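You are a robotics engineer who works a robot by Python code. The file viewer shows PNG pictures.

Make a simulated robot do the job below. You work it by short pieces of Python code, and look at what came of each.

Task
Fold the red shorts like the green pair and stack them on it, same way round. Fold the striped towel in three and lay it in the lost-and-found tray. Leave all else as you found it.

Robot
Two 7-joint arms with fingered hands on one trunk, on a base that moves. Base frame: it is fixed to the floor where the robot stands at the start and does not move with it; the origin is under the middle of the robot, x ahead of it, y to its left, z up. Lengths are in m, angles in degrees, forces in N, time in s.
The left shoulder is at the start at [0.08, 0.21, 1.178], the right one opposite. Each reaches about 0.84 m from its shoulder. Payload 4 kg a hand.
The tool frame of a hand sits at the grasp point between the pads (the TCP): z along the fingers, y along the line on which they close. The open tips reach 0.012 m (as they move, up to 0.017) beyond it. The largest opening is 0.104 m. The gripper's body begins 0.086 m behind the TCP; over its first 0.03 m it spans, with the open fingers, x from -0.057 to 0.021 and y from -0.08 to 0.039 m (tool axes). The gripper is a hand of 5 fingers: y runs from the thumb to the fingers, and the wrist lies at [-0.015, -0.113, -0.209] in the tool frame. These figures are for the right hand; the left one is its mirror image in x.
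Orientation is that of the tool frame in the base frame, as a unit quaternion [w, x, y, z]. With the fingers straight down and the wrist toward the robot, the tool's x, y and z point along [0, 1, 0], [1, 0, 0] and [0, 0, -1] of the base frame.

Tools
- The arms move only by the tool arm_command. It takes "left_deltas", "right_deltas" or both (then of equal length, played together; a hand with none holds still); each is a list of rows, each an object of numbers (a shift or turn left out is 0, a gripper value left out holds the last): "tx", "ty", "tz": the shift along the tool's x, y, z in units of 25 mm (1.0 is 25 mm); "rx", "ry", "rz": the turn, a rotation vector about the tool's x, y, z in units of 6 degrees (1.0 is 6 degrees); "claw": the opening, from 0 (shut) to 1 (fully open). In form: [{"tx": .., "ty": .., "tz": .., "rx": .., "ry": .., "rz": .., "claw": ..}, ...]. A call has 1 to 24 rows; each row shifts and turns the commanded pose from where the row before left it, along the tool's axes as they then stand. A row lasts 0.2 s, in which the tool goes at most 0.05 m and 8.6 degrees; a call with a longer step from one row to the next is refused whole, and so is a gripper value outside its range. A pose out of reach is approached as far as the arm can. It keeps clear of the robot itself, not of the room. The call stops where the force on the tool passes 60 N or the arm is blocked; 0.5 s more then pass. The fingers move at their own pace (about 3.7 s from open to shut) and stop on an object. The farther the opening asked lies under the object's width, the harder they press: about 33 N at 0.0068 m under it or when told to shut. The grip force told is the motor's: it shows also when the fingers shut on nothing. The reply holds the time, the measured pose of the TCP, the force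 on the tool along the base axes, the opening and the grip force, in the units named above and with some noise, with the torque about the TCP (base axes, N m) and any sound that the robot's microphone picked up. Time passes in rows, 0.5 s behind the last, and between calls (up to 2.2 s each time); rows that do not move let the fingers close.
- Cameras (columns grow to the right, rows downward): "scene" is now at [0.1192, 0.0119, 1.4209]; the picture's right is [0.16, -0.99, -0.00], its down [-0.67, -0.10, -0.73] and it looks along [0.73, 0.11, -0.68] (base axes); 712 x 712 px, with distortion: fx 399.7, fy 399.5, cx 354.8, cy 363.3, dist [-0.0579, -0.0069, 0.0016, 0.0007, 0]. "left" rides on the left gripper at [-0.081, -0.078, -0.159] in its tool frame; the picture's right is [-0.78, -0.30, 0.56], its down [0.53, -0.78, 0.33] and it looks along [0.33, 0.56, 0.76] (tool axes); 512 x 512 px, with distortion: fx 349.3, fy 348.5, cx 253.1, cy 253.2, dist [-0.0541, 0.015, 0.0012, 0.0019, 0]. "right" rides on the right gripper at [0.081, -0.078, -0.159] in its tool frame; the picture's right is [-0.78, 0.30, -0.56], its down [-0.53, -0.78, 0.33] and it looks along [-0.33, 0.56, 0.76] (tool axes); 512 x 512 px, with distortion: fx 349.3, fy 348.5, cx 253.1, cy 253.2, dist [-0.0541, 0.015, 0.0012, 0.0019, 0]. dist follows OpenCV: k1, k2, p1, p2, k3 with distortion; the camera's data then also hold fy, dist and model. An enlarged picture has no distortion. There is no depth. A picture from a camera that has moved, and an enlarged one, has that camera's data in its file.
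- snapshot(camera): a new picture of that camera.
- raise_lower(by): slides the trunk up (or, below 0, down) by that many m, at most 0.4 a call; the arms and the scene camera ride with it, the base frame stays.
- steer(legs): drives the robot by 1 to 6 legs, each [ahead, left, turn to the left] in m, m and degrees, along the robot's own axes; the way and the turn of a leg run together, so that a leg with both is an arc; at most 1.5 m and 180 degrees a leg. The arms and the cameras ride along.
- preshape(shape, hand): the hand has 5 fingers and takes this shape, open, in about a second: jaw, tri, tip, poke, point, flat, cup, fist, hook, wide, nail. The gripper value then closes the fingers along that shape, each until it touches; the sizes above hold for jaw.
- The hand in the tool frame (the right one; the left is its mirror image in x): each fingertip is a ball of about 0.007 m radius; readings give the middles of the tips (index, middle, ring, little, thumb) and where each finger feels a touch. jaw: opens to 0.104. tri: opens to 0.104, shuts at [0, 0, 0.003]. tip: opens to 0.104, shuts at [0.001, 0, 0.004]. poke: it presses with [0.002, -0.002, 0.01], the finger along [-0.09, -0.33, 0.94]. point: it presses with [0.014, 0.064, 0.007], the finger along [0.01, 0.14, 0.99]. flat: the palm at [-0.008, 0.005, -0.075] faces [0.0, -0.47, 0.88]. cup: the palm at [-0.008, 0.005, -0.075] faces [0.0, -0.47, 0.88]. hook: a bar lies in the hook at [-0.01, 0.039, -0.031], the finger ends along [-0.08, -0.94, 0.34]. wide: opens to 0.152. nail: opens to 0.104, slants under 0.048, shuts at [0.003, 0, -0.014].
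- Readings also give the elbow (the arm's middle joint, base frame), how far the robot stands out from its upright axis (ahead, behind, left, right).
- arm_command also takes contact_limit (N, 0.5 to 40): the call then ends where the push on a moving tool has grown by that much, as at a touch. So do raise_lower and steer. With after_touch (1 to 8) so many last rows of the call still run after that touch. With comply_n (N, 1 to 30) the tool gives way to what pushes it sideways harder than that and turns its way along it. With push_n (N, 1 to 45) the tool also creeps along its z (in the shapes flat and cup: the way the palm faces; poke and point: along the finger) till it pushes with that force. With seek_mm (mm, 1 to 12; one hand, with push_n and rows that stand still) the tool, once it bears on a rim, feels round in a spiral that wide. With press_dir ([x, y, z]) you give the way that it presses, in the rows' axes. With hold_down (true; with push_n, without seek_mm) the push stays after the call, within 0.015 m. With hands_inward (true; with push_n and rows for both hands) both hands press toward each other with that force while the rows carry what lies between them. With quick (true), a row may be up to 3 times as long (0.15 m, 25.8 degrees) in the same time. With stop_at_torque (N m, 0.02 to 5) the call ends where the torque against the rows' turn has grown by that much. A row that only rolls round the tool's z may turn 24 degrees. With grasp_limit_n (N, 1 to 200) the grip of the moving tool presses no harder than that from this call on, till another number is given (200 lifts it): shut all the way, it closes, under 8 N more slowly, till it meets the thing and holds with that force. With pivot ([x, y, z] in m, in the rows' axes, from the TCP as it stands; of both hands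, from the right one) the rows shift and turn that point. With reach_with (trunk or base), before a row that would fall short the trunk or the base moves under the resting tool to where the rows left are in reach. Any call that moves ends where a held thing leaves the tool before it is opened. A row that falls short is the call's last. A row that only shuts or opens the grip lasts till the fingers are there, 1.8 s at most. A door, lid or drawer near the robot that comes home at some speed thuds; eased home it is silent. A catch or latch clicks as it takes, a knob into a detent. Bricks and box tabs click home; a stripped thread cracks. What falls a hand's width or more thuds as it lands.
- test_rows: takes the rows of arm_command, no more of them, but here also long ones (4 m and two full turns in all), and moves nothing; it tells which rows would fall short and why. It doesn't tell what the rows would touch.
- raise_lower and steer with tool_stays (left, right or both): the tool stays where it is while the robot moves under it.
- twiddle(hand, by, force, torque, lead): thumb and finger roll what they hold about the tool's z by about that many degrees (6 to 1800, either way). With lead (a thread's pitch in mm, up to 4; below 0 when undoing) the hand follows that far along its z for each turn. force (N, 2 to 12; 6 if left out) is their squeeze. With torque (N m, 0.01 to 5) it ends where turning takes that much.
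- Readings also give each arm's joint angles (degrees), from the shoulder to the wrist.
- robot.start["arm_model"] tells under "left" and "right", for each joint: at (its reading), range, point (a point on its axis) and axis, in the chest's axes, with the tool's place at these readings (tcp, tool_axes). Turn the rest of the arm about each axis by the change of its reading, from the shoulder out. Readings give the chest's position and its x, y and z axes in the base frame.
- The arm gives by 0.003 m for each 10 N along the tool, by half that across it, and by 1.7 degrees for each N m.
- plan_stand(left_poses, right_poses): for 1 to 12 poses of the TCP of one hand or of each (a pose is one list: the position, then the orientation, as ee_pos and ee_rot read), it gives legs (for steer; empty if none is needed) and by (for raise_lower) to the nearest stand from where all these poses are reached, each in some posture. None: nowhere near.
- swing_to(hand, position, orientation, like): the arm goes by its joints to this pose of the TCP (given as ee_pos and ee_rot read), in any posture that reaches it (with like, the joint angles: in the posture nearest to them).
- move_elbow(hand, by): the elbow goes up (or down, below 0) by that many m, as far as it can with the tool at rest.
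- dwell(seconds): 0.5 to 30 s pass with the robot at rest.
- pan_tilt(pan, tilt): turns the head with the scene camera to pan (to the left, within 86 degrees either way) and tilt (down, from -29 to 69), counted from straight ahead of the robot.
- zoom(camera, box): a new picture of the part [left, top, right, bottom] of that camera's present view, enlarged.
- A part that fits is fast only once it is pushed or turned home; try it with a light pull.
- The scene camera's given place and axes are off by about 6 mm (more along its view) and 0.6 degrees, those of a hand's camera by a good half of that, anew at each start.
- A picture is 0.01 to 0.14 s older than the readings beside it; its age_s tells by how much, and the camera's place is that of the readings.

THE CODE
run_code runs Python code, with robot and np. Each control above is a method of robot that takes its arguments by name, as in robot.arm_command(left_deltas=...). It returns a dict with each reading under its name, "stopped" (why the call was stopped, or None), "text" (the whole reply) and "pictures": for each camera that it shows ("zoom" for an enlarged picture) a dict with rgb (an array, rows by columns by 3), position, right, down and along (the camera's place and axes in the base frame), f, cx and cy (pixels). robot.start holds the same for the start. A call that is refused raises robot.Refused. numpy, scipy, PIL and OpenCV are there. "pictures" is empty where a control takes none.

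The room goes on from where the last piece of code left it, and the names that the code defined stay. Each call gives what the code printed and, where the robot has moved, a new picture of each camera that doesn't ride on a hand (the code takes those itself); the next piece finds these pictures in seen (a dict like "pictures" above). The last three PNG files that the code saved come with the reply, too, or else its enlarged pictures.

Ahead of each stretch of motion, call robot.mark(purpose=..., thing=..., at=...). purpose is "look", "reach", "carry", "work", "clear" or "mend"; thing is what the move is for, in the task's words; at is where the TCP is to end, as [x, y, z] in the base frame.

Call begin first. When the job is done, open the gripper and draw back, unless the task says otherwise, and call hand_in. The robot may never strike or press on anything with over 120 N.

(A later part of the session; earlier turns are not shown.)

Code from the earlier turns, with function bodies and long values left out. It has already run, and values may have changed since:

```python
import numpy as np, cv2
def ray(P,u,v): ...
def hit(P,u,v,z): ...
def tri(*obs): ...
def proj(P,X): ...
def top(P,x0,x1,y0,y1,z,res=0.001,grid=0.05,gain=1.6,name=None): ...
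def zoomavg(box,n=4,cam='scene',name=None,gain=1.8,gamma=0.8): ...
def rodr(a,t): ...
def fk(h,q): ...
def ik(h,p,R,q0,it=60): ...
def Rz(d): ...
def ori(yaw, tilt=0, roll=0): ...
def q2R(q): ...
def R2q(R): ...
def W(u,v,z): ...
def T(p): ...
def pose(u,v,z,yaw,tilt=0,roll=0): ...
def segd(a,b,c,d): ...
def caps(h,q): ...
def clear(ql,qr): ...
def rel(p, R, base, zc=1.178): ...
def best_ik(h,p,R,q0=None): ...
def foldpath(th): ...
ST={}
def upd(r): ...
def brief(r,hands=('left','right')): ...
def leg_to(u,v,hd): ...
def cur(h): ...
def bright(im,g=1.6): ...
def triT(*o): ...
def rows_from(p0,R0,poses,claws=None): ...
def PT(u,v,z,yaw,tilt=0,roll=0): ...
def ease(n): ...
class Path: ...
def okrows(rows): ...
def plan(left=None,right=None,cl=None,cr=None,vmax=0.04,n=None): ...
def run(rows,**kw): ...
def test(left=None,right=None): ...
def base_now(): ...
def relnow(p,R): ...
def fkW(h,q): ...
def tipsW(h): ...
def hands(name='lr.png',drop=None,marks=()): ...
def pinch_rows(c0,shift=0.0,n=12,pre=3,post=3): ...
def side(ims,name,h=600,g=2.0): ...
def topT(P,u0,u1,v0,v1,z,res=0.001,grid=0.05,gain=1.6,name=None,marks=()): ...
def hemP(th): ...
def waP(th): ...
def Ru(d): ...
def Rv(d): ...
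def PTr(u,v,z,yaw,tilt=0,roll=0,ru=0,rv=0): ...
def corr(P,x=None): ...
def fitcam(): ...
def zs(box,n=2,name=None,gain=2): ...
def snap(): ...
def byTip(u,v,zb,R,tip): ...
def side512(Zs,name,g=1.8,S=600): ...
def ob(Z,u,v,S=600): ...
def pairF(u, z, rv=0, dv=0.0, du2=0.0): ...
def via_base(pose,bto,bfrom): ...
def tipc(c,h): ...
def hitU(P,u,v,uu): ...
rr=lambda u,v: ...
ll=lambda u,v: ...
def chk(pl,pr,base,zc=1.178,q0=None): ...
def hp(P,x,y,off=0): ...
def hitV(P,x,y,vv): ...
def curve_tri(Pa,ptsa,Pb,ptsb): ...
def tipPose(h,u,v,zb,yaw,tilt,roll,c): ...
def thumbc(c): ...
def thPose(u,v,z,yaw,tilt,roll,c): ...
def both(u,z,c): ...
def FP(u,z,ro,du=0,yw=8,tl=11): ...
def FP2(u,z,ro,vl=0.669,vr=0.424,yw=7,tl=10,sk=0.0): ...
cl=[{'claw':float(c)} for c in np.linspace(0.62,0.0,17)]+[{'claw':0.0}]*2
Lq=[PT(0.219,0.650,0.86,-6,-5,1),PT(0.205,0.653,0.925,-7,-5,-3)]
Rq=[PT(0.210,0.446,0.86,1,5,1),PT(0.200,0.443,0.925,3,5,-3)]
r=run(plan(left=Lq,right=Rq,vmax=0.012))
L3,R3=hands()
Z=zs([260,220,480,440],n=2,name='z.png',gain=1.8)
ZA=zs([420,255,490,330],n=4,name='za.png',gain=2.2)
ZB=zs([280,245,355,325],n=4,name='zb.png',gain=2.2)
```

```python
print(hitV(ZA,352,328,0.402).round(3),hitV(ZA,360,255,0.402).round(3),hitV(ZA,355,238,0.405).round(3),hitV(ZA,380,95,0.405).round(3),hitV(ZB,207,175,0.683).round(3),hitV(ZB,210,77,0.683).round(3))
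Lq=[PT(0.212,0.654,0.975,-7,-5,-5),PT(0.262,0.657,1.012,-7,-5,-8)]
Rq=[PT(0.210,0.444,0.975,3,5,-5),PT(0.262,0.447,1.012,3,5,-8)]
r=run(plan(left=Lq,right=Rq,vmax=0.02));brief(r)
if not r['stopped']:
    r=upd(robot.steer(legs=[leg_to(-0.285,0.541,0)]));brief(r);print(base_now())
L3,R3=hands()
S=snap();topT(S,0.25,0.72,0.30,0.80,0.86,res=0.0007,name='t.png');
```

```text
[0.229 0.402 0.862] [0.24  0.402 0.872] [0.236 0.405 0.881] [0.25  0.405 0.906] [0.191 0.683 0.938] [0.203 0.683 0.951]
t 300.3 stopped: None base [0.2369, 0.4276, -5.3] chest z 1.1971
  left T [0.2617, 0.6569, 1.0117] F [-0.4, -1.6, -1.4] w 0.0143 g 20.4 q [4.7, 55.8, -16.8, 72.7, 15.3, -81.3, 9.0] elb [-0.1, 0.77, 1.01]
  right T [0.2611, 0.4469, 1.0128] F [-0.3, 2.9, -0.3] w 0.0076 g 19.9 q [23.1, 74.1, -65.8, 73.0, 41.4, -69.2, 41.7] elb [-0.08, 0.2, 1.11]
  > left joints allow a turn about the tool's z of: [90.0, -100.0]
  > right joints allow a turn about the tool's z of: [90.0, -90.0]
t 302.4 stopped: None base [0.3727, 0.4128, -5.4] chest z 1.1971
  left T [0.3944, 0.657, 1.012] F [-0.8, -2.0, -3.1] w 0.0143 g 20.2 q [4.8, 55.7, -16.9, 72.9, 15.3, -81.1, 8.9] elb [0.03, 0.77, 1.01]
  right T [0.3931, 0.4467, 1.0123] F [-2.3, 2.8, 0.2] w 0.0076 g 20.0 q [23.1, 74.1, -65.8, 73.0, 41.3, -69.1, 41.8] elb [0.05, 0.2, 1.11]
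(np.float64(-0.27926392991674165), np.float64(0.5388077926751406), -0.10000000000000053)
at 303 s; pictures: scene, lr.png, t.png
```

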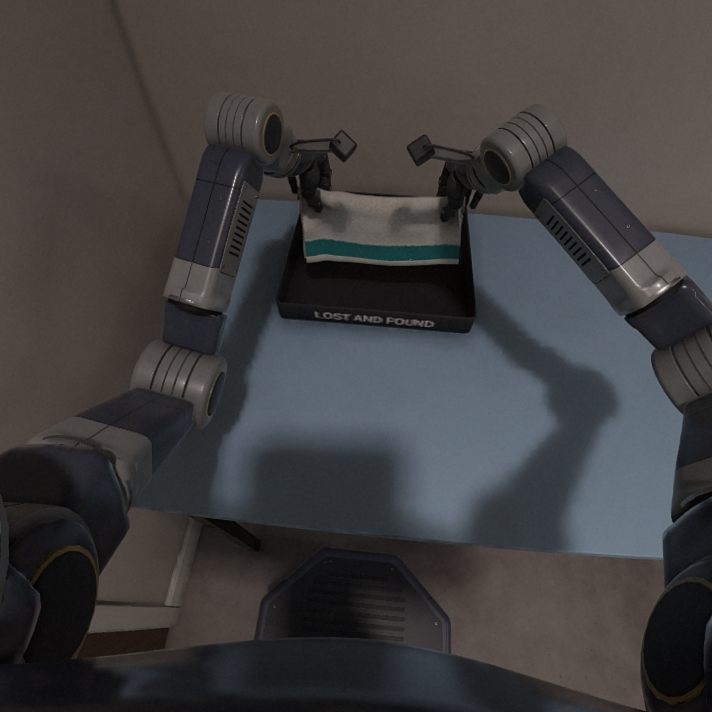

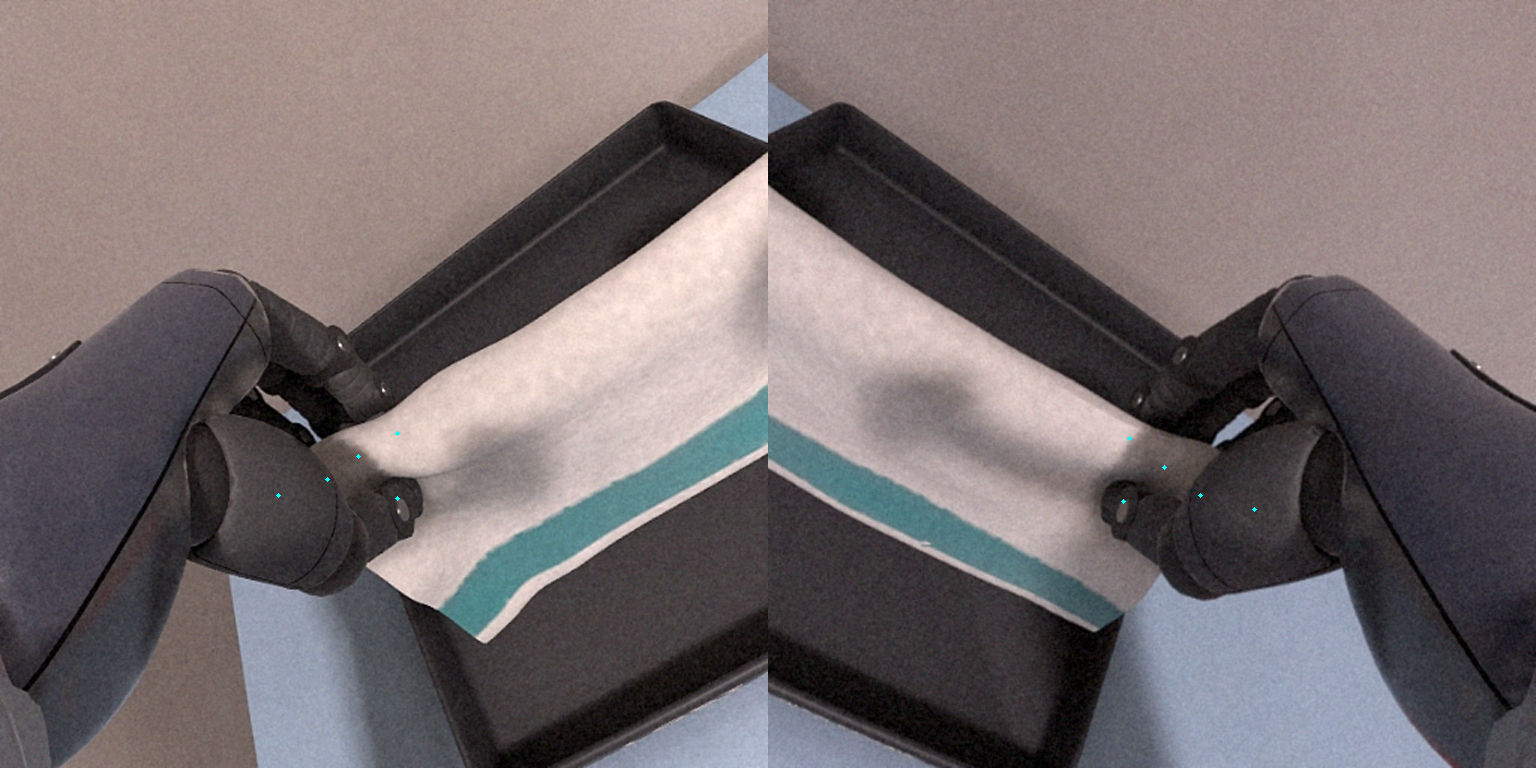

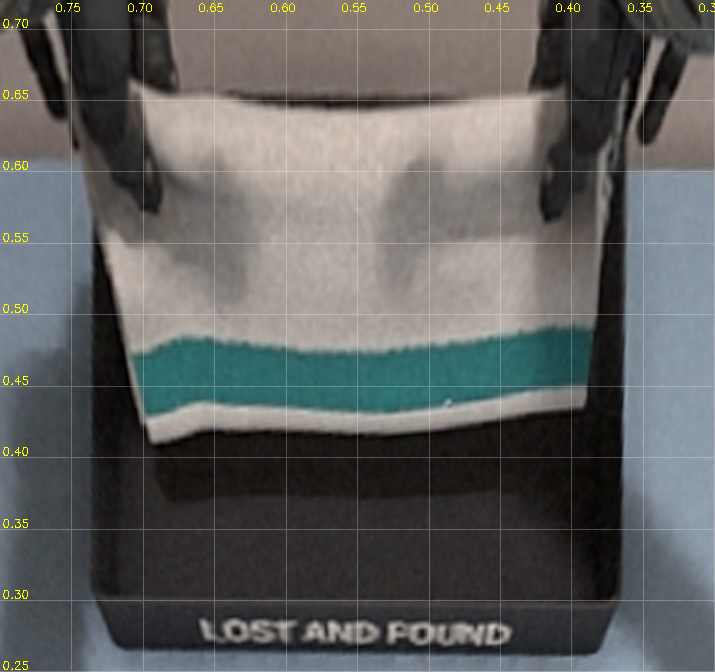

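```python
r=upd(robot.raise_lower(by=-0.08));brief(r)
Lq=[PT(0.425,0.661,0.900,-7,-5,-6),PT(0.460,0.661,0.868,-7,-5,-3),PT(0.474,0.661,0.853,-6,-5,-1),PT(0.466,0.661,0.838,-6,-5,0)]
Rq=[PT(0.425,0.451,0.895,3,5,-6),PT(0.458,0.451,0.868,3,5,-3),PT(0.472,0.451,0.855,3,5,-1),PT(0.462,0.451,0.838,3,5,0)]
t=robot.test_rows(left_deltas=rows_from(*cur('left'),Lq),right_deltas=rows_from(*cur('right'),Rq))['text'];print(t[:300])
if t.startswith('every row'):
    r=run(plan(left=Lq,right=Rq,vmax=0.012));brief(r)
L3,R3=hands()
Z=zs([260,170,500,410],n=2,name='z.png',gain=1.8)
```

```text
t 304.2 stopped: None base [0.3727, 0.4128, -5.4] chest z 1.1169
  left T [0.3935, 0.6569, 0.9328] F [0.4, -2.8, -2.0] w 0.0143 g 19.7 q [4.8, 55.8, -16.9, 72.9, 15.3, -81.2, 9.0] elb [0.03, 0.77, 0.93]
  right T [0.3927, 0.4467, 0.9331] F [0.0, 2.3, 0.4] w 0.0076 g 20.6 q [23.1, 74.2, -65.8, 73.0, 41.4, -69.1, 41.8] elb [0.05, 0.2, 1.03]
every row is in reach
left fingertips at the last pose, as now bent (base frame): [[1.141, 0.456, 0.834], [1.145, 0.473, 0.833], [1.145, 0.491, 0.834], [1.147, 0.506, 0.846], [1.118, 0.467, 0.837]]
right fingertips at the last pose, as now bent (base frame): [[1.117, 0.263, 0.833], [1.115, 0.246, 0.
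t 307.5 stopped: None base [0.3727, 0.4128, -5.4] chest z 1.1169
  left T [0.4673, 0.661, 0.8374] F [0.0, -3.0, 0.0] w 0.013 g 19.8 q [0.3, 66.2, -15.5, 34.3, 17.3, -61.9, 3.8] elb [0.06, 0.76, 0.98]
  right T [0.4626, 0.4519, 0.8381] F [1.5, 5.3, 4.8] w 0.0073 g 19.7 q [6.8, 74.2, -62.2, 35.0, 48.0, -55.7, 25.5] elb [0.08, 0.28, 1.03]
  > left joints allow a turn about the tool's z of: [30.0, -50.0]
  > right joints allow a turn about the tool's z of: [40.0, -40.0]
at 307 s; pictures: scene, lr.png, z.png
```

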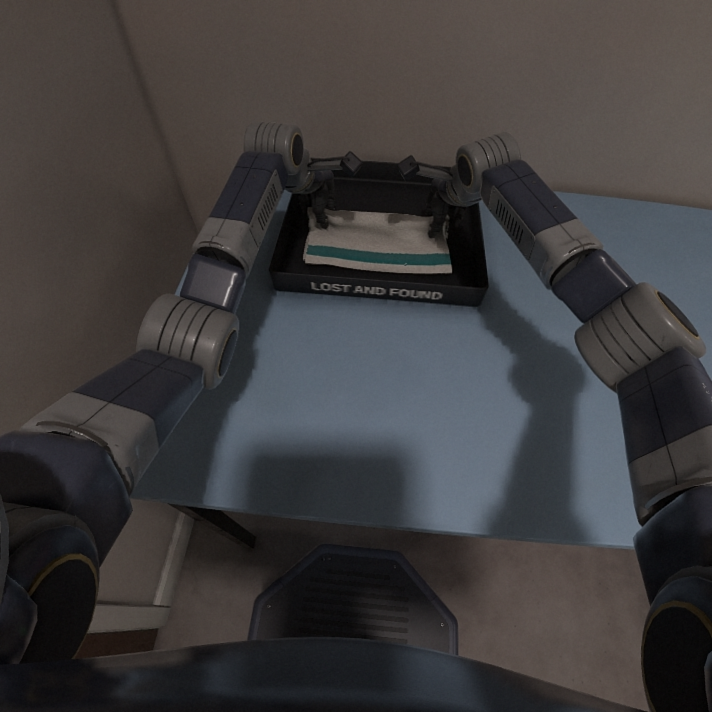

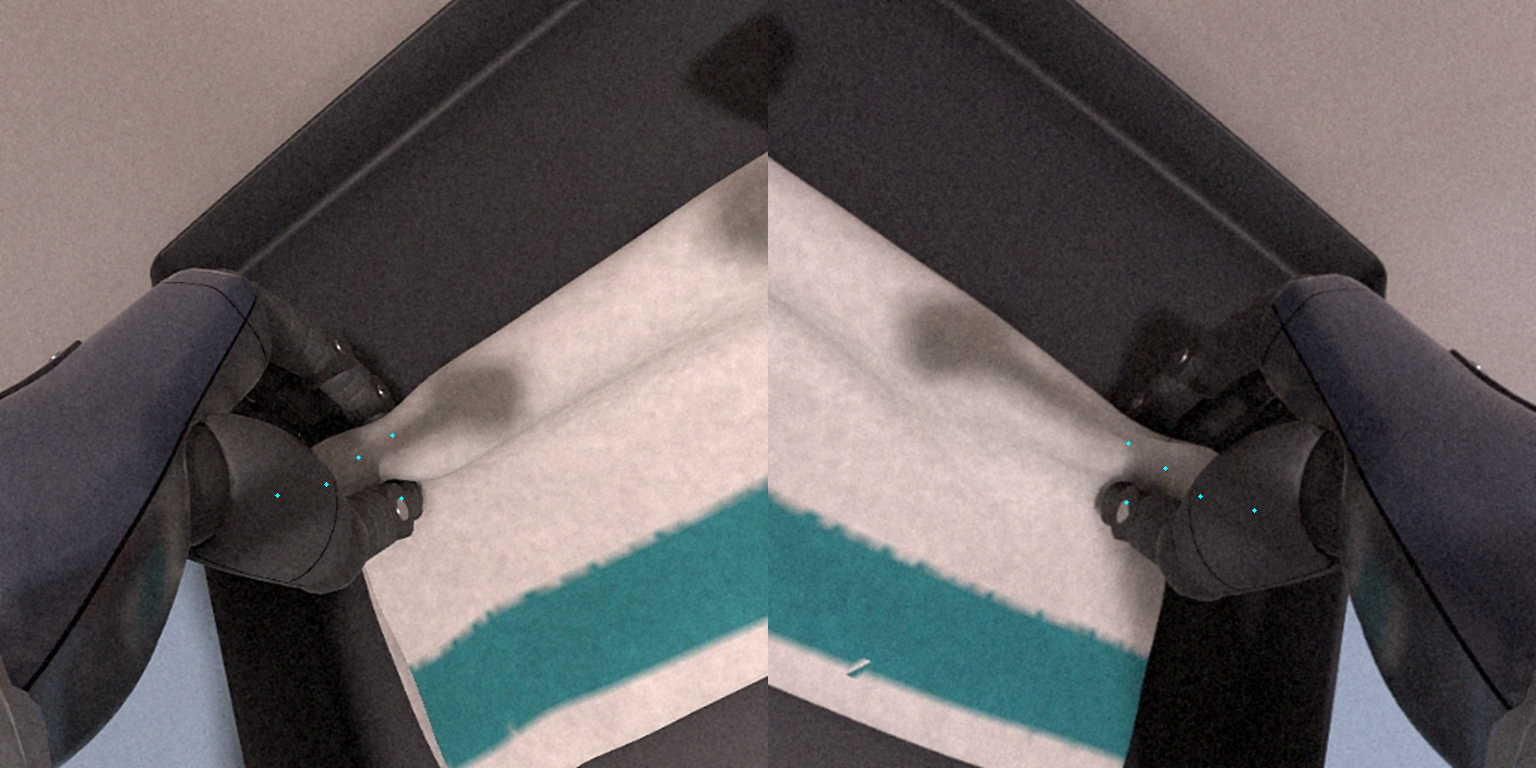

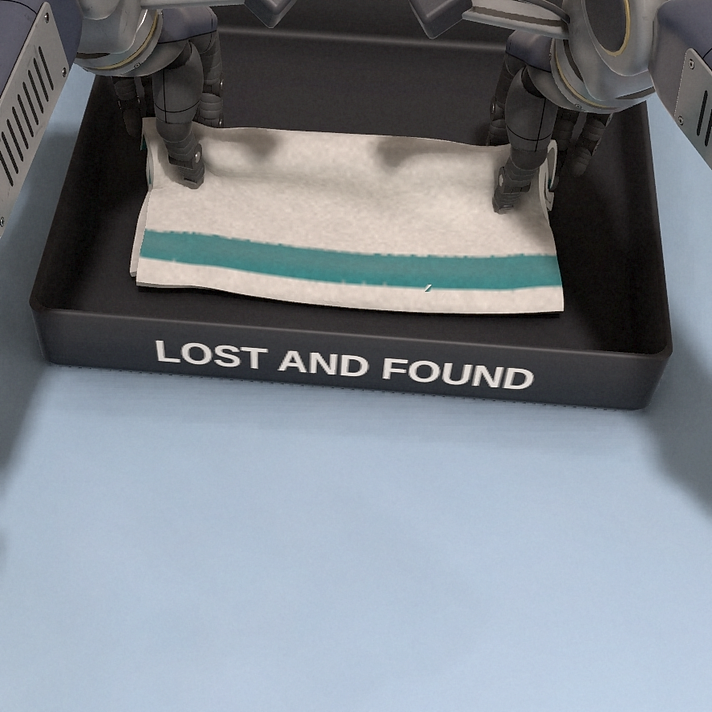

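```python
ZA=zs([420,200,475,255],n=4,name='za.png',gain=2.2)
ZB=zs([288,195,343,250],n=4,name='zb.png',gain=2.2)
print('mark',triT((Z,428,289),hp(R3,858,667,768)))
```

```text
mark ([0.3754, 0.5014, 0.8223], [0.0012, 0.0012])
at 307 s; pictures: za.png, zb.png
```

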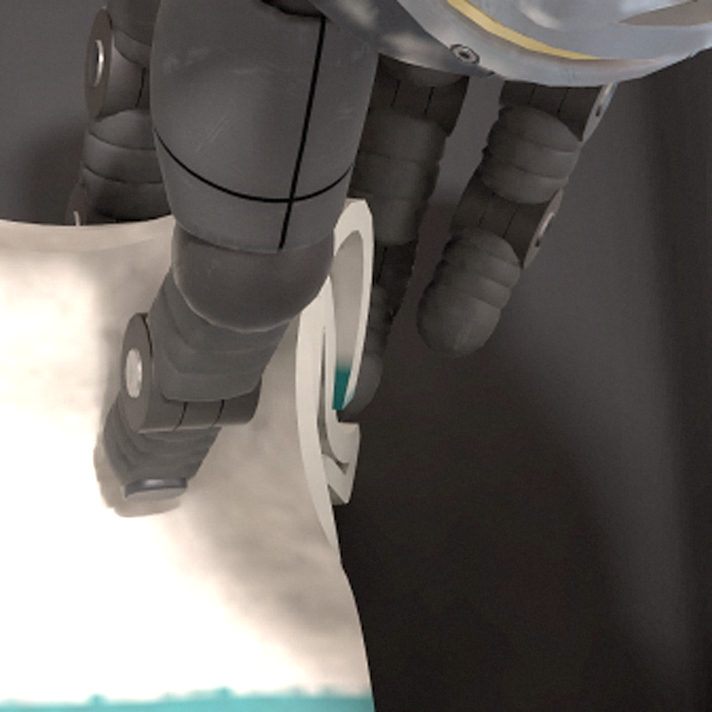

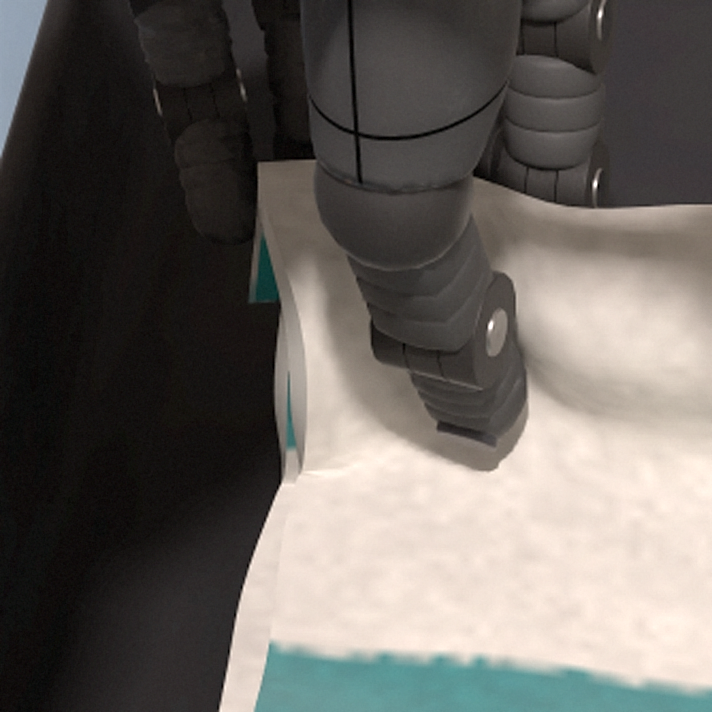

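```python
for nm,p in [('foot',(345,502)),('knee',(358,425)),('teal tip',(342,408)),('arch top',(360,200)),('near leg',(303,350)),('near leg low',(342,565))]:
    print(nm,T(hit(ZA,*p,0.806)).round(3),[hitV(ZA,*p,v).round(3).tolist() for v in (0.408,0.412)])
print(np.round([T(t) for t in tipsW('right')],4))
for t in tipsW('right'):print(proj(ZA,t).round())
for t in tipsW('left'):print(proj(ZB,t).round())
print(T(ZA['position']))
```

```text
foot [0.477 0.417 0.806] [[0.521, 0.408, 0.77], [0.5, 0.412, 0.786]]
knee [0.495 0.414 0.806] [[0.526, 0.408, 0.782], [0.505, 0.412, 0.798]]
teal tip [0.499 0.416 0.806] [[0.543, 0.408, 0.771], [0.522, 0.412, 0.788]]
arch top [0.553 0.412 0.806] [[0.572, 0.408, 0.792], [0.55, 0.412, 0.808]]
near leg [0.513 0.422 0.806] [[0.593, 0.408, 0.744], [0.571, 0.412, 0.761]]
near leg low [0.462 0.418 0.806] [[0.51, 0.408, 0.765], [0.49, 0.412, 0.782]]
[[0.475  0.4599 0.8336]
 [0.4745 0.4421 0.8332]
 [0.471  0.4247 0.8351]
 [0.4714 0.4077 0.8479]
 [0.4528 0.4527 0.8365]]
[101. 349.]
[215. 360.]
[331. 372.]
[460. 308.]
[152. 432.]
[541. 300.]
[434. 296.]
[326. 292.]
[222. 217.]
[472. 394.]
[-0.17624145  0.54540253  1.34401705]
at 307 s; pictures: none, as the robot has not moved
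```

```python
gl=PT(0.454,0.661,0.837,-6,-5,-2);gr=PT(0.449,0.452,0.837,3,5,-2)
robot.mark(purpose="clear",thing="striped towel",at=list(map(float,gr[0])))
rows=plan(left=[gl],right=[gr],n=5)
for h in rows:rows[h]+=[{'claw':float(c)} for c in np.linspace(0.15,0.8,14)]
r=run(rows);brief(r)
L3,R3=hands()
Z=zs([280,170,480,370],n=2,name='z.png',gain=1.8)
```

```text
t 315.0 stopped: None base [0.3727, 0.4128, -5.4] chest z 1.117
  left T [0.4538, 0.6611, 0.8366] F [2.2, -2.2, 0.5] w 0.0837 g 0.1 q [1.5, 60.8, -16.1, 43.9, 15.8, -63.8, 5.3] elb [0.05, 0.76, 0.95]
  right T [0.4493, 0.4514, 0.836] F [0.5, 3.0, 1.5] w 0.0853 g 0.0 q [11.0, 72.0, -65.3, 43.7, 45.9, -56.1, 30.5] elb [0.07, 0.26, 1.02]
  > left_mean force: [2.25, -2.13, 0.55]
  > right_mean force: [0.77, 3.07, 1.25]
  > left joints allow a turn about the tool's z of: [40.0, -60.0]
  > right joints allow a turn about the tool's z of: [50.0, -50.0]
at 315 s; pictures: scene, lr.png, z.png
```

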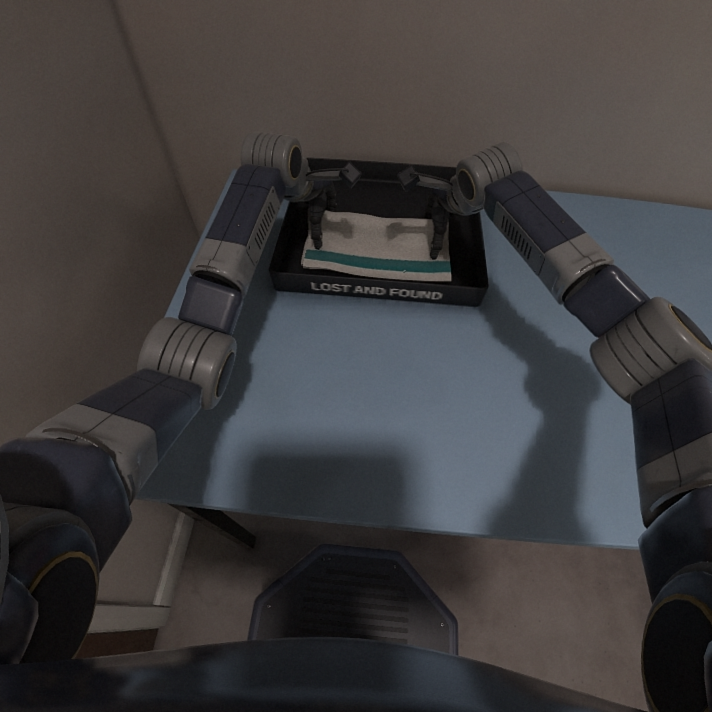

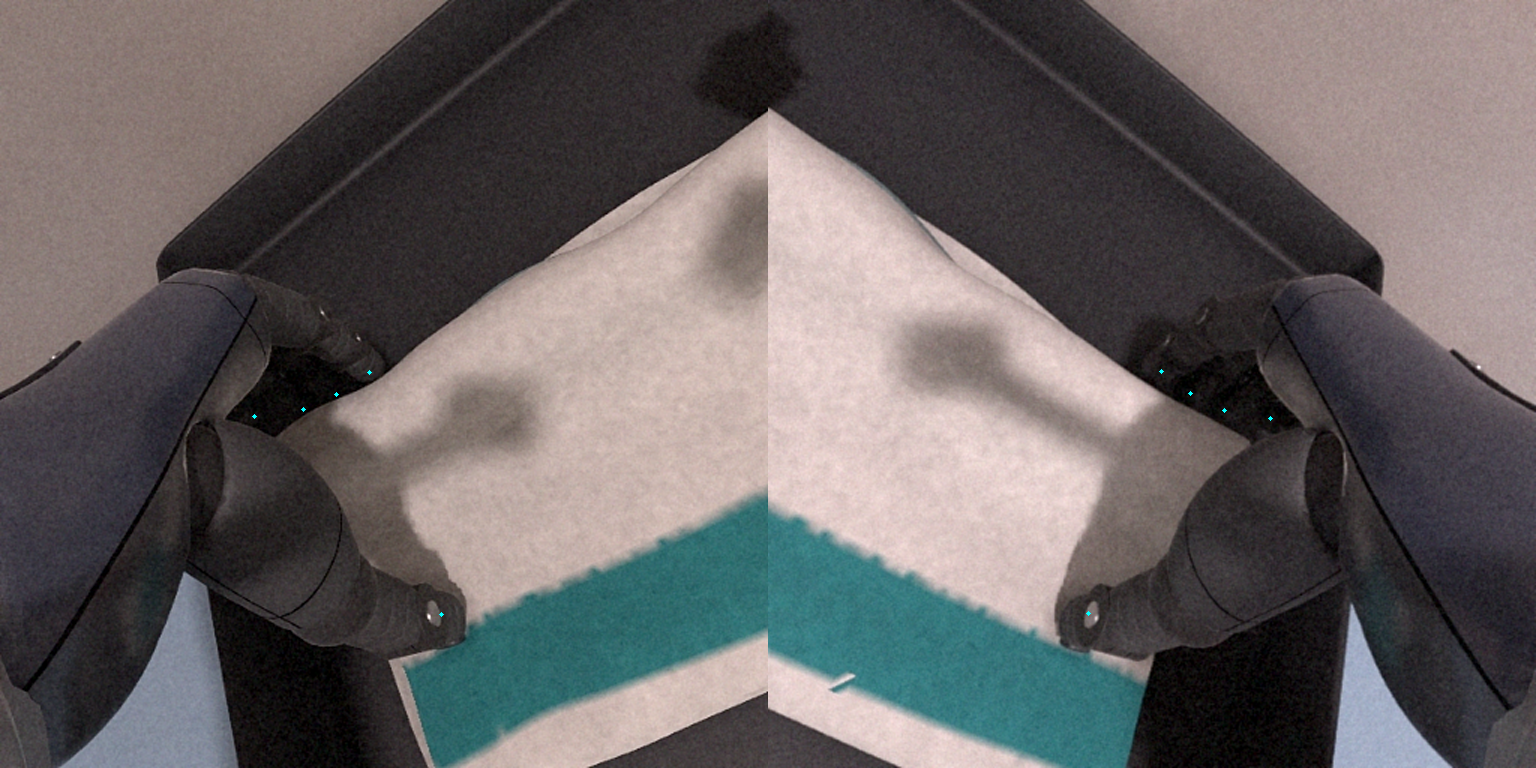

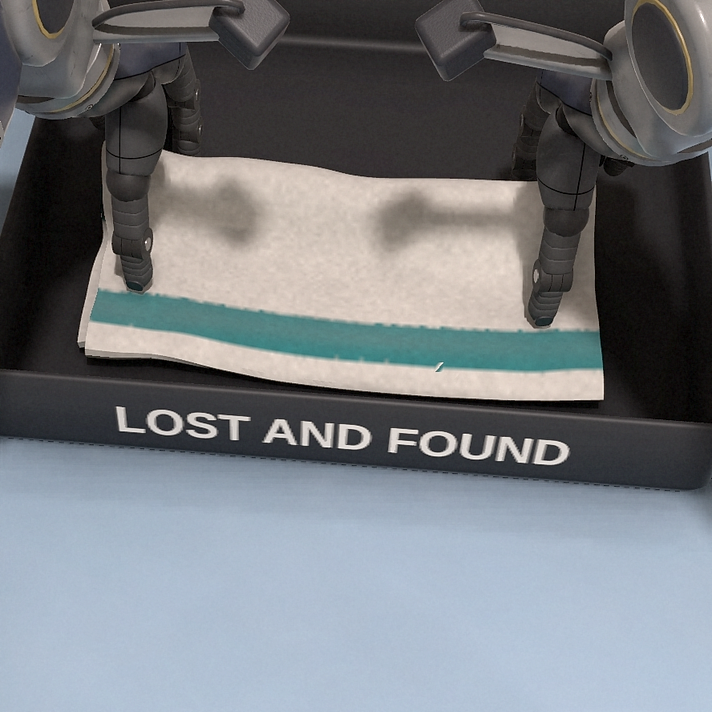

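```python
print('fold1 L',[T(hit(*hp(L3,x,y),0.812)).round(3).tolist() for x,y in[(555,252),(620,205),(700,158)]])
print('fold1 R',[T(hit(*hp(R3,x,y,768),0.812)).round(3).tolist() for x,y in[(925,218),(990,262),(1040,305)]])
print('mark',triT((Z,438,368),hp(R3,841,683,768)))
print('near edge',[T(hit(Z,x,y,0.812)).round(3).tolist() for x,y in[(86,355),(200,362),(350,390),(500,399),(603,400)]])
print('rim near',[T(hit(Z,x,y,0.86)).round(3).tolist() for x,y in[(20,373),(350,398),(690,421)]])
crest=[(165,152),(220,157),(280,162),(330,170),(380,177),(440,180),(520,181)]
for x in curve_tri(L3,[hp(L3,x,y)[1:] for x,y in[(400,363),(460,312),(530,268),(600,238),(680,178)]],Z,crest):print(x)
for x in curve_tri(R3,[hp(R3,x,y,768)[1:] for x,y in[(1130,377),(1060,322),(990,283),(930,238),(850,160)]],Z,crest):print(x)
ZA=zs([420,205,475,260],n=4,name='za.png',gain=2.2)
ZB=zs([288,200,343,255],n=4,name='zb.png',gain=2.2)
```

```text
fold1 L [[0.511, 0.558, 0.812], [0.511, 0.525, 0.812], [0.506, 0.491, 0.812]]
fold1 R [[0.513, 0.575, 0.812], [0.513, 0.544, 0.812], [0.509, 0.516, 0.812]]
mark ([0.3578, 0.5031, 0.8229], [0.0009, 0.0009])
near edge [[0.361, 0.689, 0.812], [0.362, 0.628, 0.812], [0.349, 0.547, 0.812], [0.349, 0.469, 0.812], [0.354, 0.415, 0.812]]
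rim near [[0.298, 0.706, 0.86], [0.296, 0.547, 0.86], [0.296, 0.386, 0.86]]
([0.483, 0.6334, 0.8493], [0.0, 0.0])
([0.4913, 0.6049, 0.8422], [0.0001, 0.0001])
([0.4889, 0.5751, 0.8415], [0.0001, 0.0001])
([0.4749, 0.5533, 0.8498], [0.0, 0.0])
([0.4782, 0.5206, 0.8462], [0.0, 0.0])
([0.4736, 0.4751, 0.8516], [0.0001, 0.0001])
([0.4842, 0.5058, 0.8418], [0.0, 0.0])
([0.4781, 0.5335, 0.8461], [0.0, 0.0])
([0.4792, 0.558, 0.8469], [0.0, 0.0])
([0.4931, 0.5978, 0.8405], [0.0001, 0.0001])
at 315 s; pictures: za.png, zb.png
```

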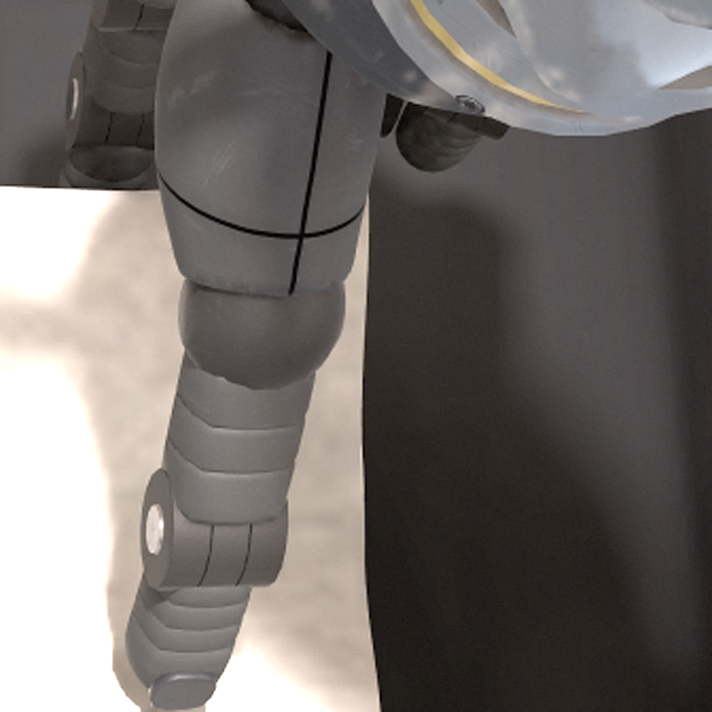

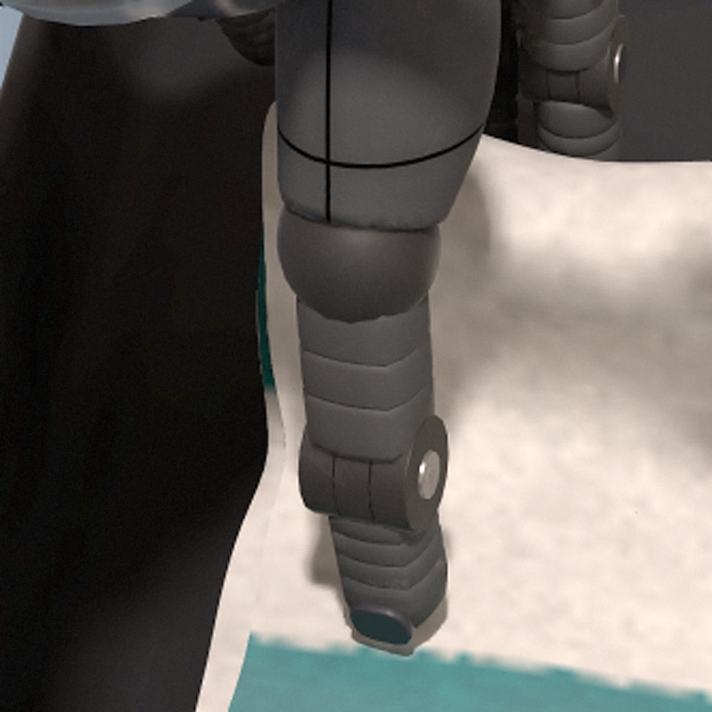

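```python
Lq=[PT(0.460,0.661,0.850,-6,-5,-5),PT(0.458,0.661,0.885,-6,-5,-12)]
Rq=[PT(0.455,0.452,0.850,3,5,-5),PT(0.453,0.452,0.885,3,5,-12)]
robot.mark(purpose="clear",thing="striped towel",at=list(map(float,Rq[-1][0])))
r=run(plan(left=Lq,right=Rq,cl=1.0,cr=1.0,n=9));brief(r)
L3,R3=hands()
Z=zs([280,170,480,370],n=2,name='z.png',gain=1.8)
```

```text
t 317.3 stopped: None base [0.3727, 0.4128, -5.4] chest z 1.1175
  left T [0.4579, 0.6608, 0.8845] F [-0.5, -1.8, -1.9] w 0.0977 g 0.0 q [3.0, 57.1, -15.8, 56.0, 14.2, -62.4, 6.4] elb [0.04, 0.77, 0.94]
  right T [0.4526, 0.4519, 0.8852] F [-0.2, 1.4, 0.2] w 0.0964 g 0.1 q [16.9, 71.8, -67.3, 56.9, 38.0, -53.9, 38.4] elb [0.06, 0.23, 1.02]
  > left joints allow a turn about the tool's z of: [60.0, -80.0]
  > right joints allow a turn about the tool's z of: [70.0, -70.0]
at 319 s; pictures: scene, lr.png, z.png
```

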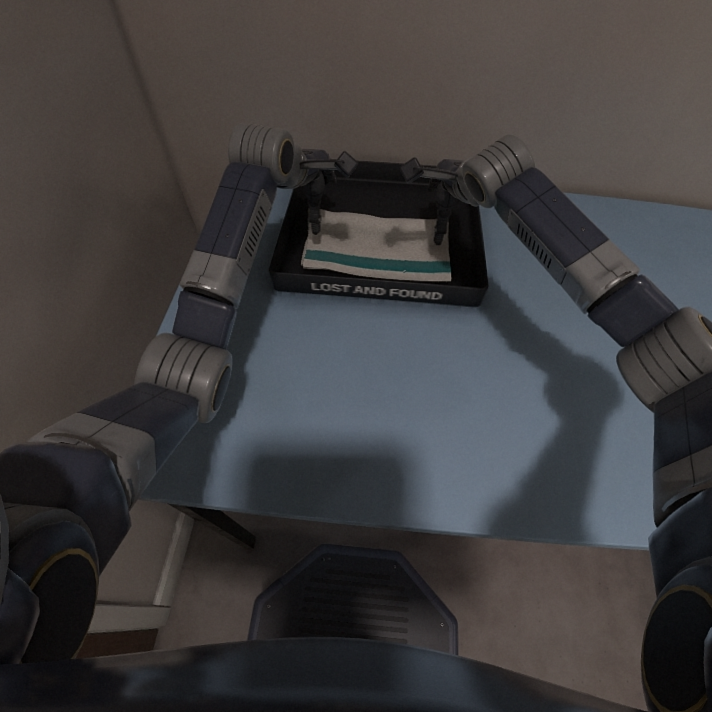

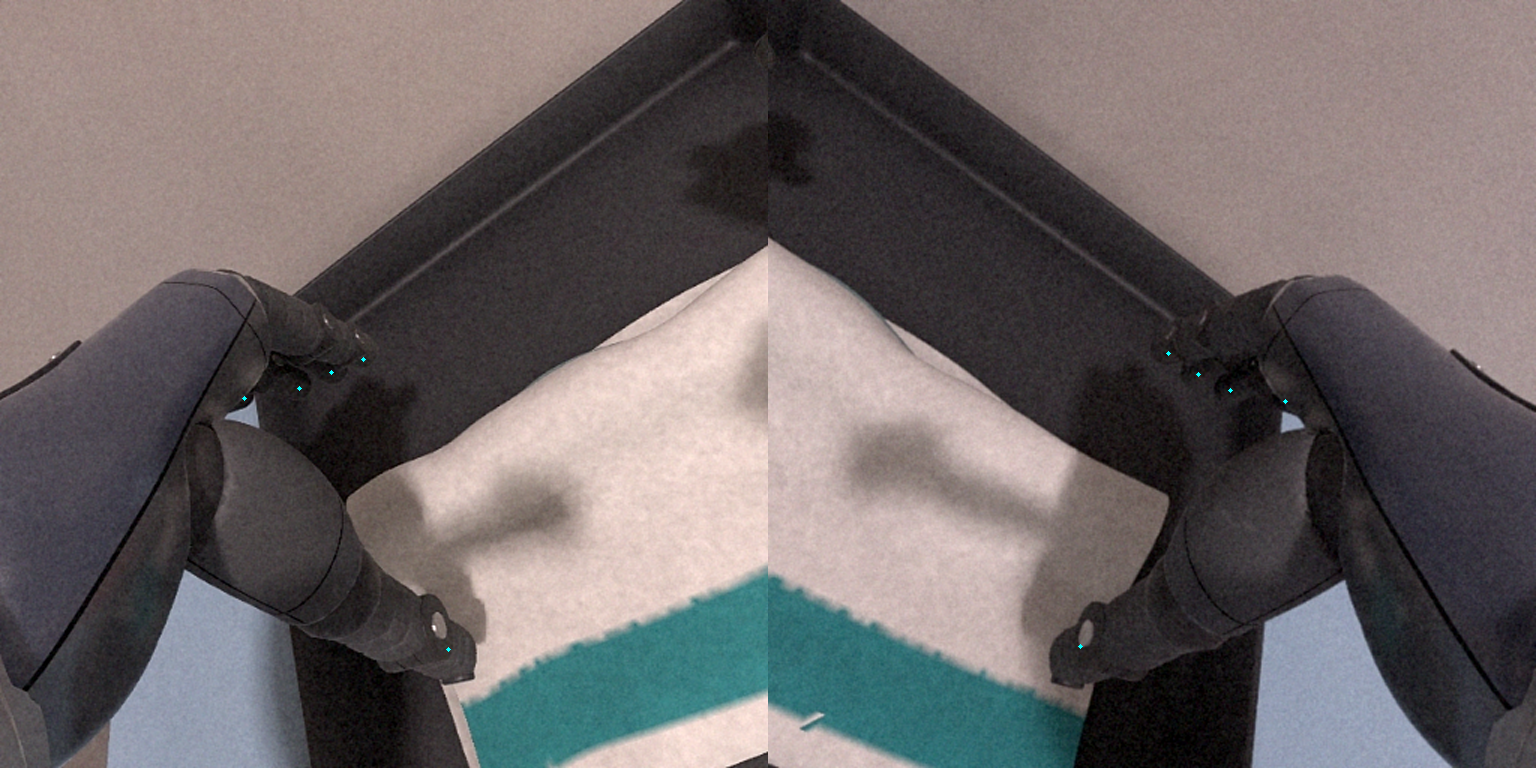

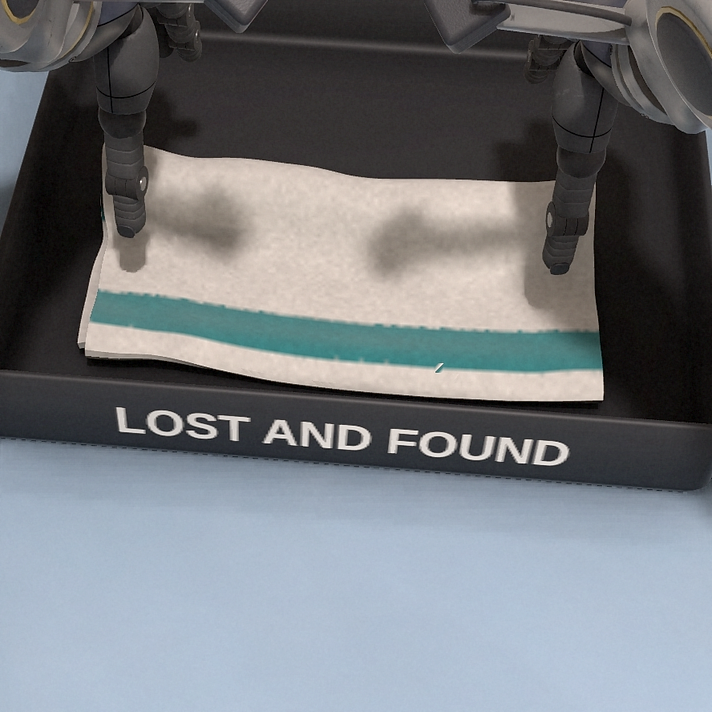

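```python
c=0.94
def TP(u,z,ro=-18,du=0.006):return thPose(u+du,0.655,z,-6,-5,ro,c),thPose(u,0.450,z,3,5,ro,c)
print(np.round([T(tipsW(h)[4]) for h in('left','right')],4))
a=[TP(0.402,0.845,-16),TP(0.403,0.824)]
robot.mark(purpose="mend",thing="striped towel",at=list(map(float,TP(0.373,0.824)[1][0])))
r=run(plan(left=[x for x,y in a],right=[y for x,y in a],vmax=0.012));brief(r)
print(np.round([T(tipsW(h)[4]) for h in('left','right')],4))
b=TP(0.374,0.824)
r=run(plan(left=[b[0]],right=[b[1]],n=7));brief(r)
print(np.round([T(tipsW(h)[4]) for h in('left','right')],4))
L3,R3=hands()
Z=zs([280,170,480,370],n=2,name='z.png',gain=1.8)
```

```text
[[0.3999 0.6673 0.8704]
 [0.3955 0.4484 0.8717]]
t 320.4 stopped: None base [0.3727, 0.4128, -5.4] chest z 1.1176
  left T [0.4609, 0.6501, 0.8445] F [-0.9, -3.2, 1.0] w 0.0977 g 0.1 q [2.5, 49.6, -16.4, 57.7, 11.5, -50.5, 7.3] elb [0.01, 0.76, 0.91]
  right T [0.4551, 0.4524, 0.8443] F [0.1, 2.0, 2.8] w 0.0964 g 0.0 q [18.4, 64.6, -69.2, 58.7, 26.4, -45.2, 45.0] elb [0.05, 0.23, 0.98]
  > left joints allow a turn about the tool's z of: [70.0, -80.0]
  > right joints allow a turn about the tool's z of: [80.0, -30.0]
[[0.406  0.6555 0.8244]
 [0.3996 0.4493 0.8251]]
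t 322.4 stopped: None base [0.3727, 0.4128, -5.4] chest z 1.1171
  left T [0.4336, 0.6493, 0.8435] F [1.7, -2.0, 0.0] w 0.0991 g 0.0 q [3.4, 44.2, -16.5, 66.7, 10.2, -53.6, 8.2] elb [-0.01, 0.77, 0.89]
  right T [0.4273, 0.4527, 0.8434] F [2.4, 2.2, 1.4] w 0.0934 g 0.1 q [22.4, 62.1, -71.0, 67.3, 23.3, -49.0, 48.1] elb [0.03, 0.21, 0.97]
  > left joints allow a turn about the tool's z of: [80.0, -100.0]
  > right joints allow a turn about the tool's z of: [90.0, -30.0]
[[0.3773 0.655  0.8238]
 [0.3761 0.4509 0.8248]]
at 324 s; pictures: scene, lr.png, z.png
```

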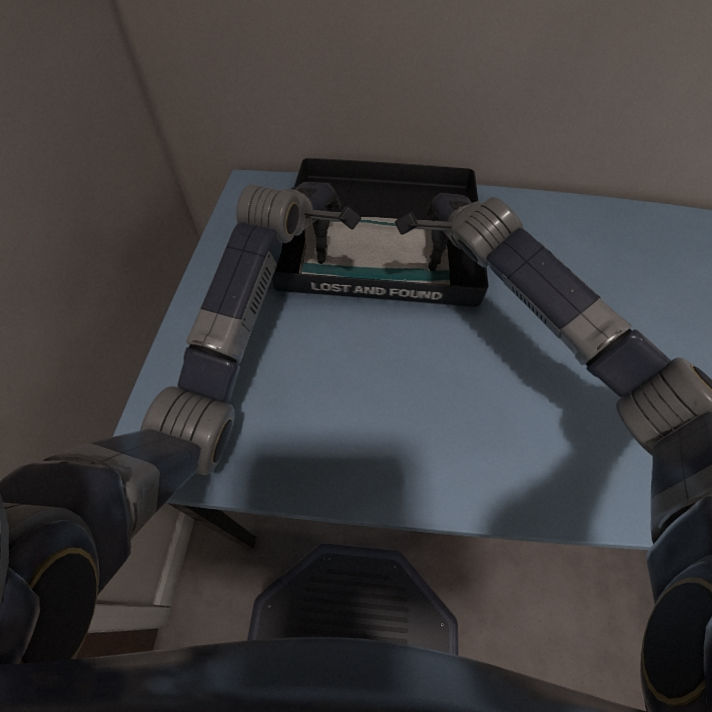

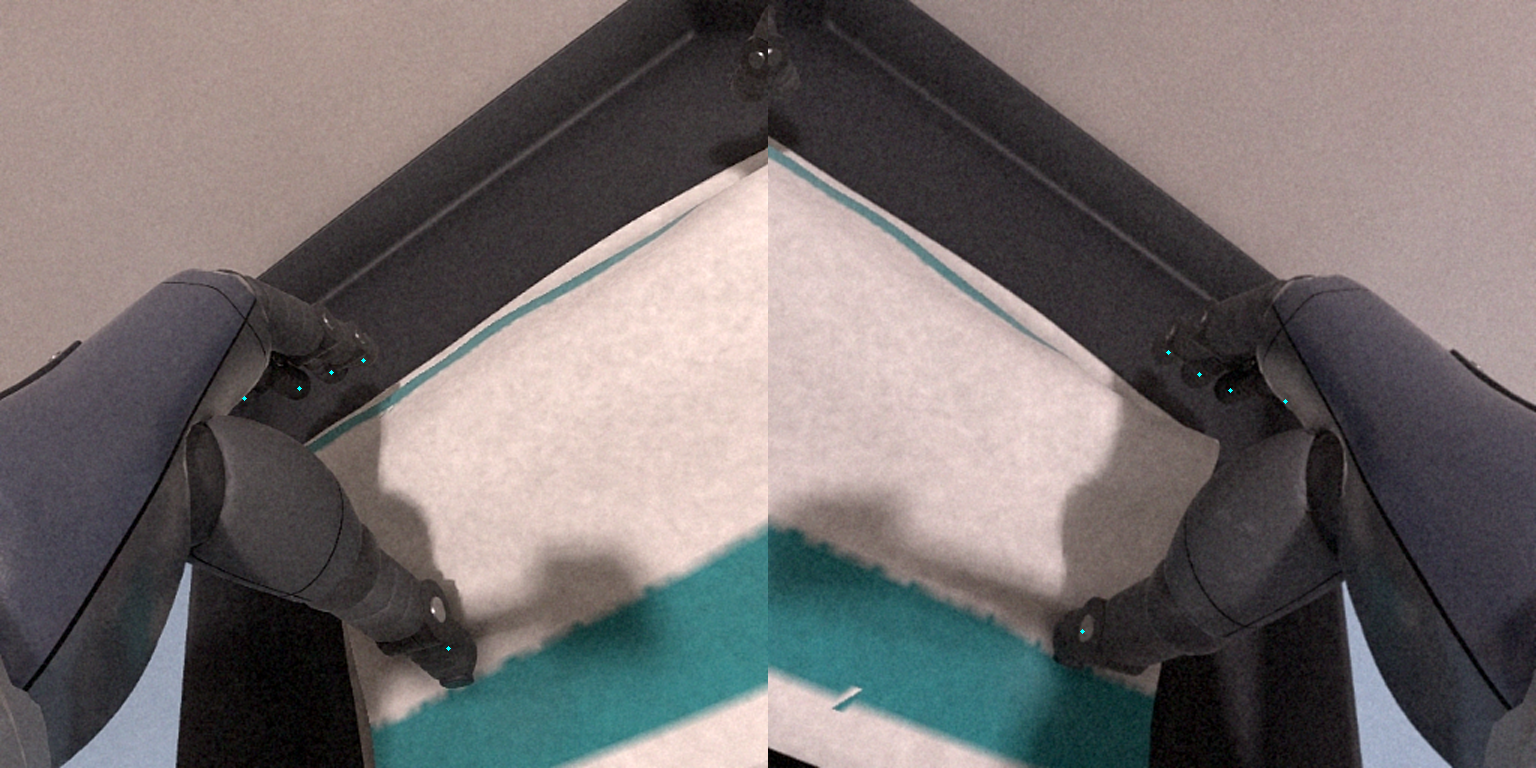

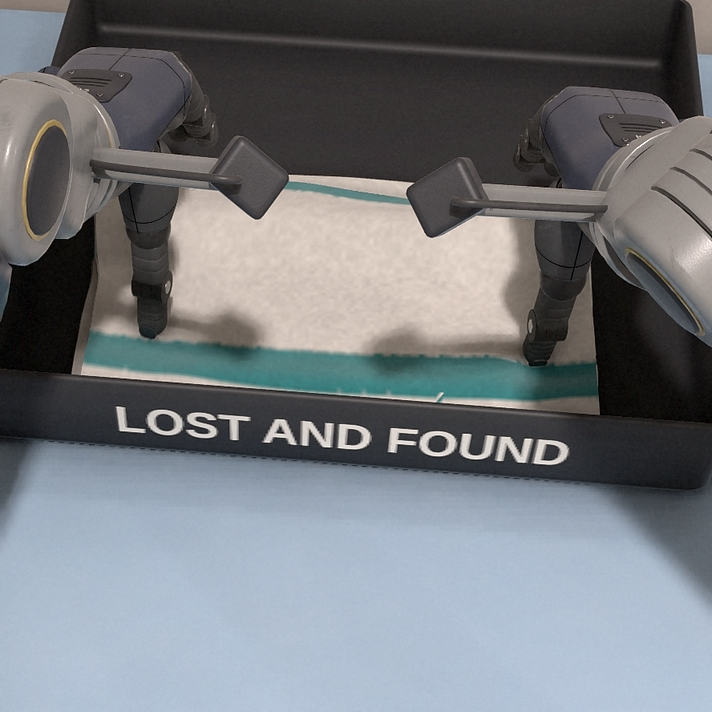

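```python
print('fold1 L',[T(hit(*hp(L3,x,y),0.812)).round(3).tolist() for x,y in[(320,435),(400,385),(520,296),(620,230),(740,166)]])
print('fold1 R',[T(hit(*hp(R3,x,y,768),0.812)).round(3).tolist() for x,y in[(800,160),(900,222),(1000,290),(1100,368),(1140,400),(1215,438)]])
print('mark',triT((Z,439,398),hp(R3,847,698,768)))
print('near R',T(hit(*hp(R3,790,756,768),0.812)))
ZR=zoomavg([120,160,340,380],n=3,cam='right',name='zr.png',gain=1.2)
ZL=zoomavg([330,60,512,242],n=3,cam='left',name='zl.png',gain=1.2)
ZA=zs([385,195,465,275],n=3,name='za.png',gain=1.8)
```

```text
fold1 L [[0.52, 0.692, 0.812], [0.516, 0.64, 0.812], [0.521, 0.564, 0.812], [0.519, 0.507, 0.812], [0.508, 0.452, 0.812]]
fold1 R [[0.517, 0.647, 0.812], [0.519, 0.596, 0.812], [0.518, 0.539, 0.812], [0.509, 0.476, 0.812], [0.504, 0.45, 0.812], [0.512, 0.401, 0.812]]
mark ([0.3361, 0.5022, 0.8232], [0.001, 0.001])
near R [0.3242574  0.50732025 0.812     ]
at 327 s; pictures: zr.png, zl.png, za.png
```

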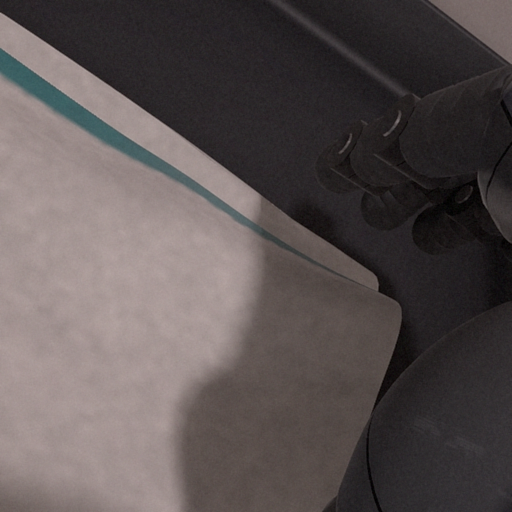

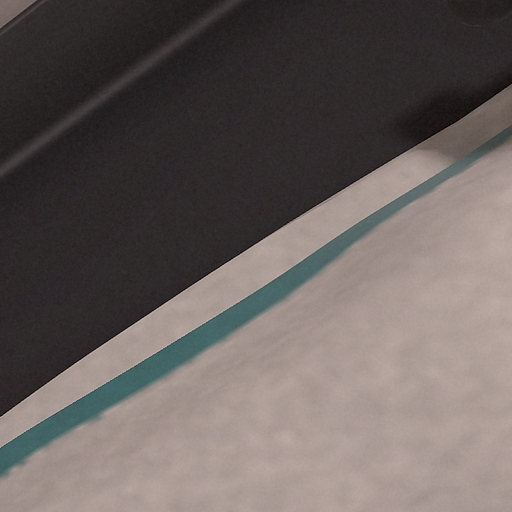

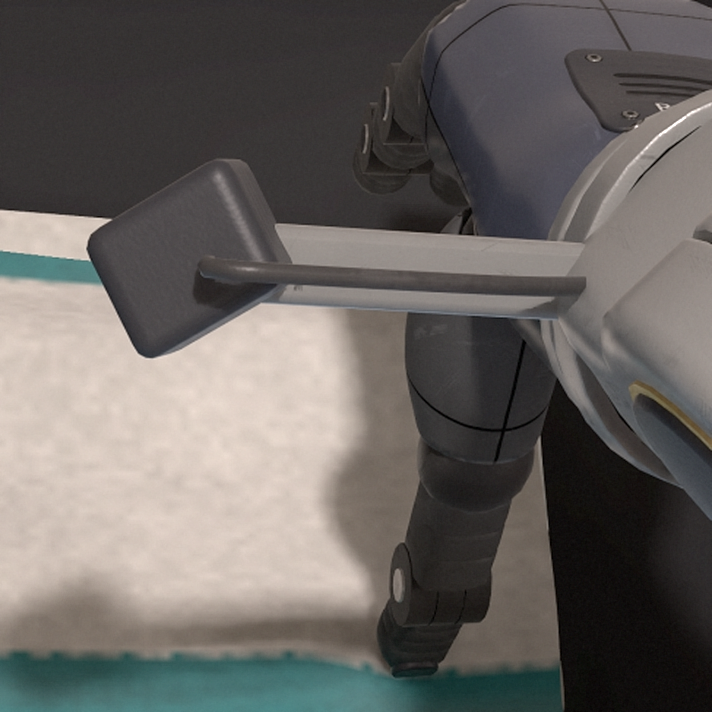

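```python
ZR=zoomavg([120,160,380,420],n=3,cam='right',name='zr.png',gain=1.5)
L3,R3=hands()
print('side v',T(hit(ZA,558,668,0.823)).round(4),T(hit(ZA,541,450,0.83)).round(4))
```

```text
side v [0.3694 0.4205 0.823 ] [0.4285 0.4235 0.83  ]
at 330 s; pictures: zr.png, lr.png
```

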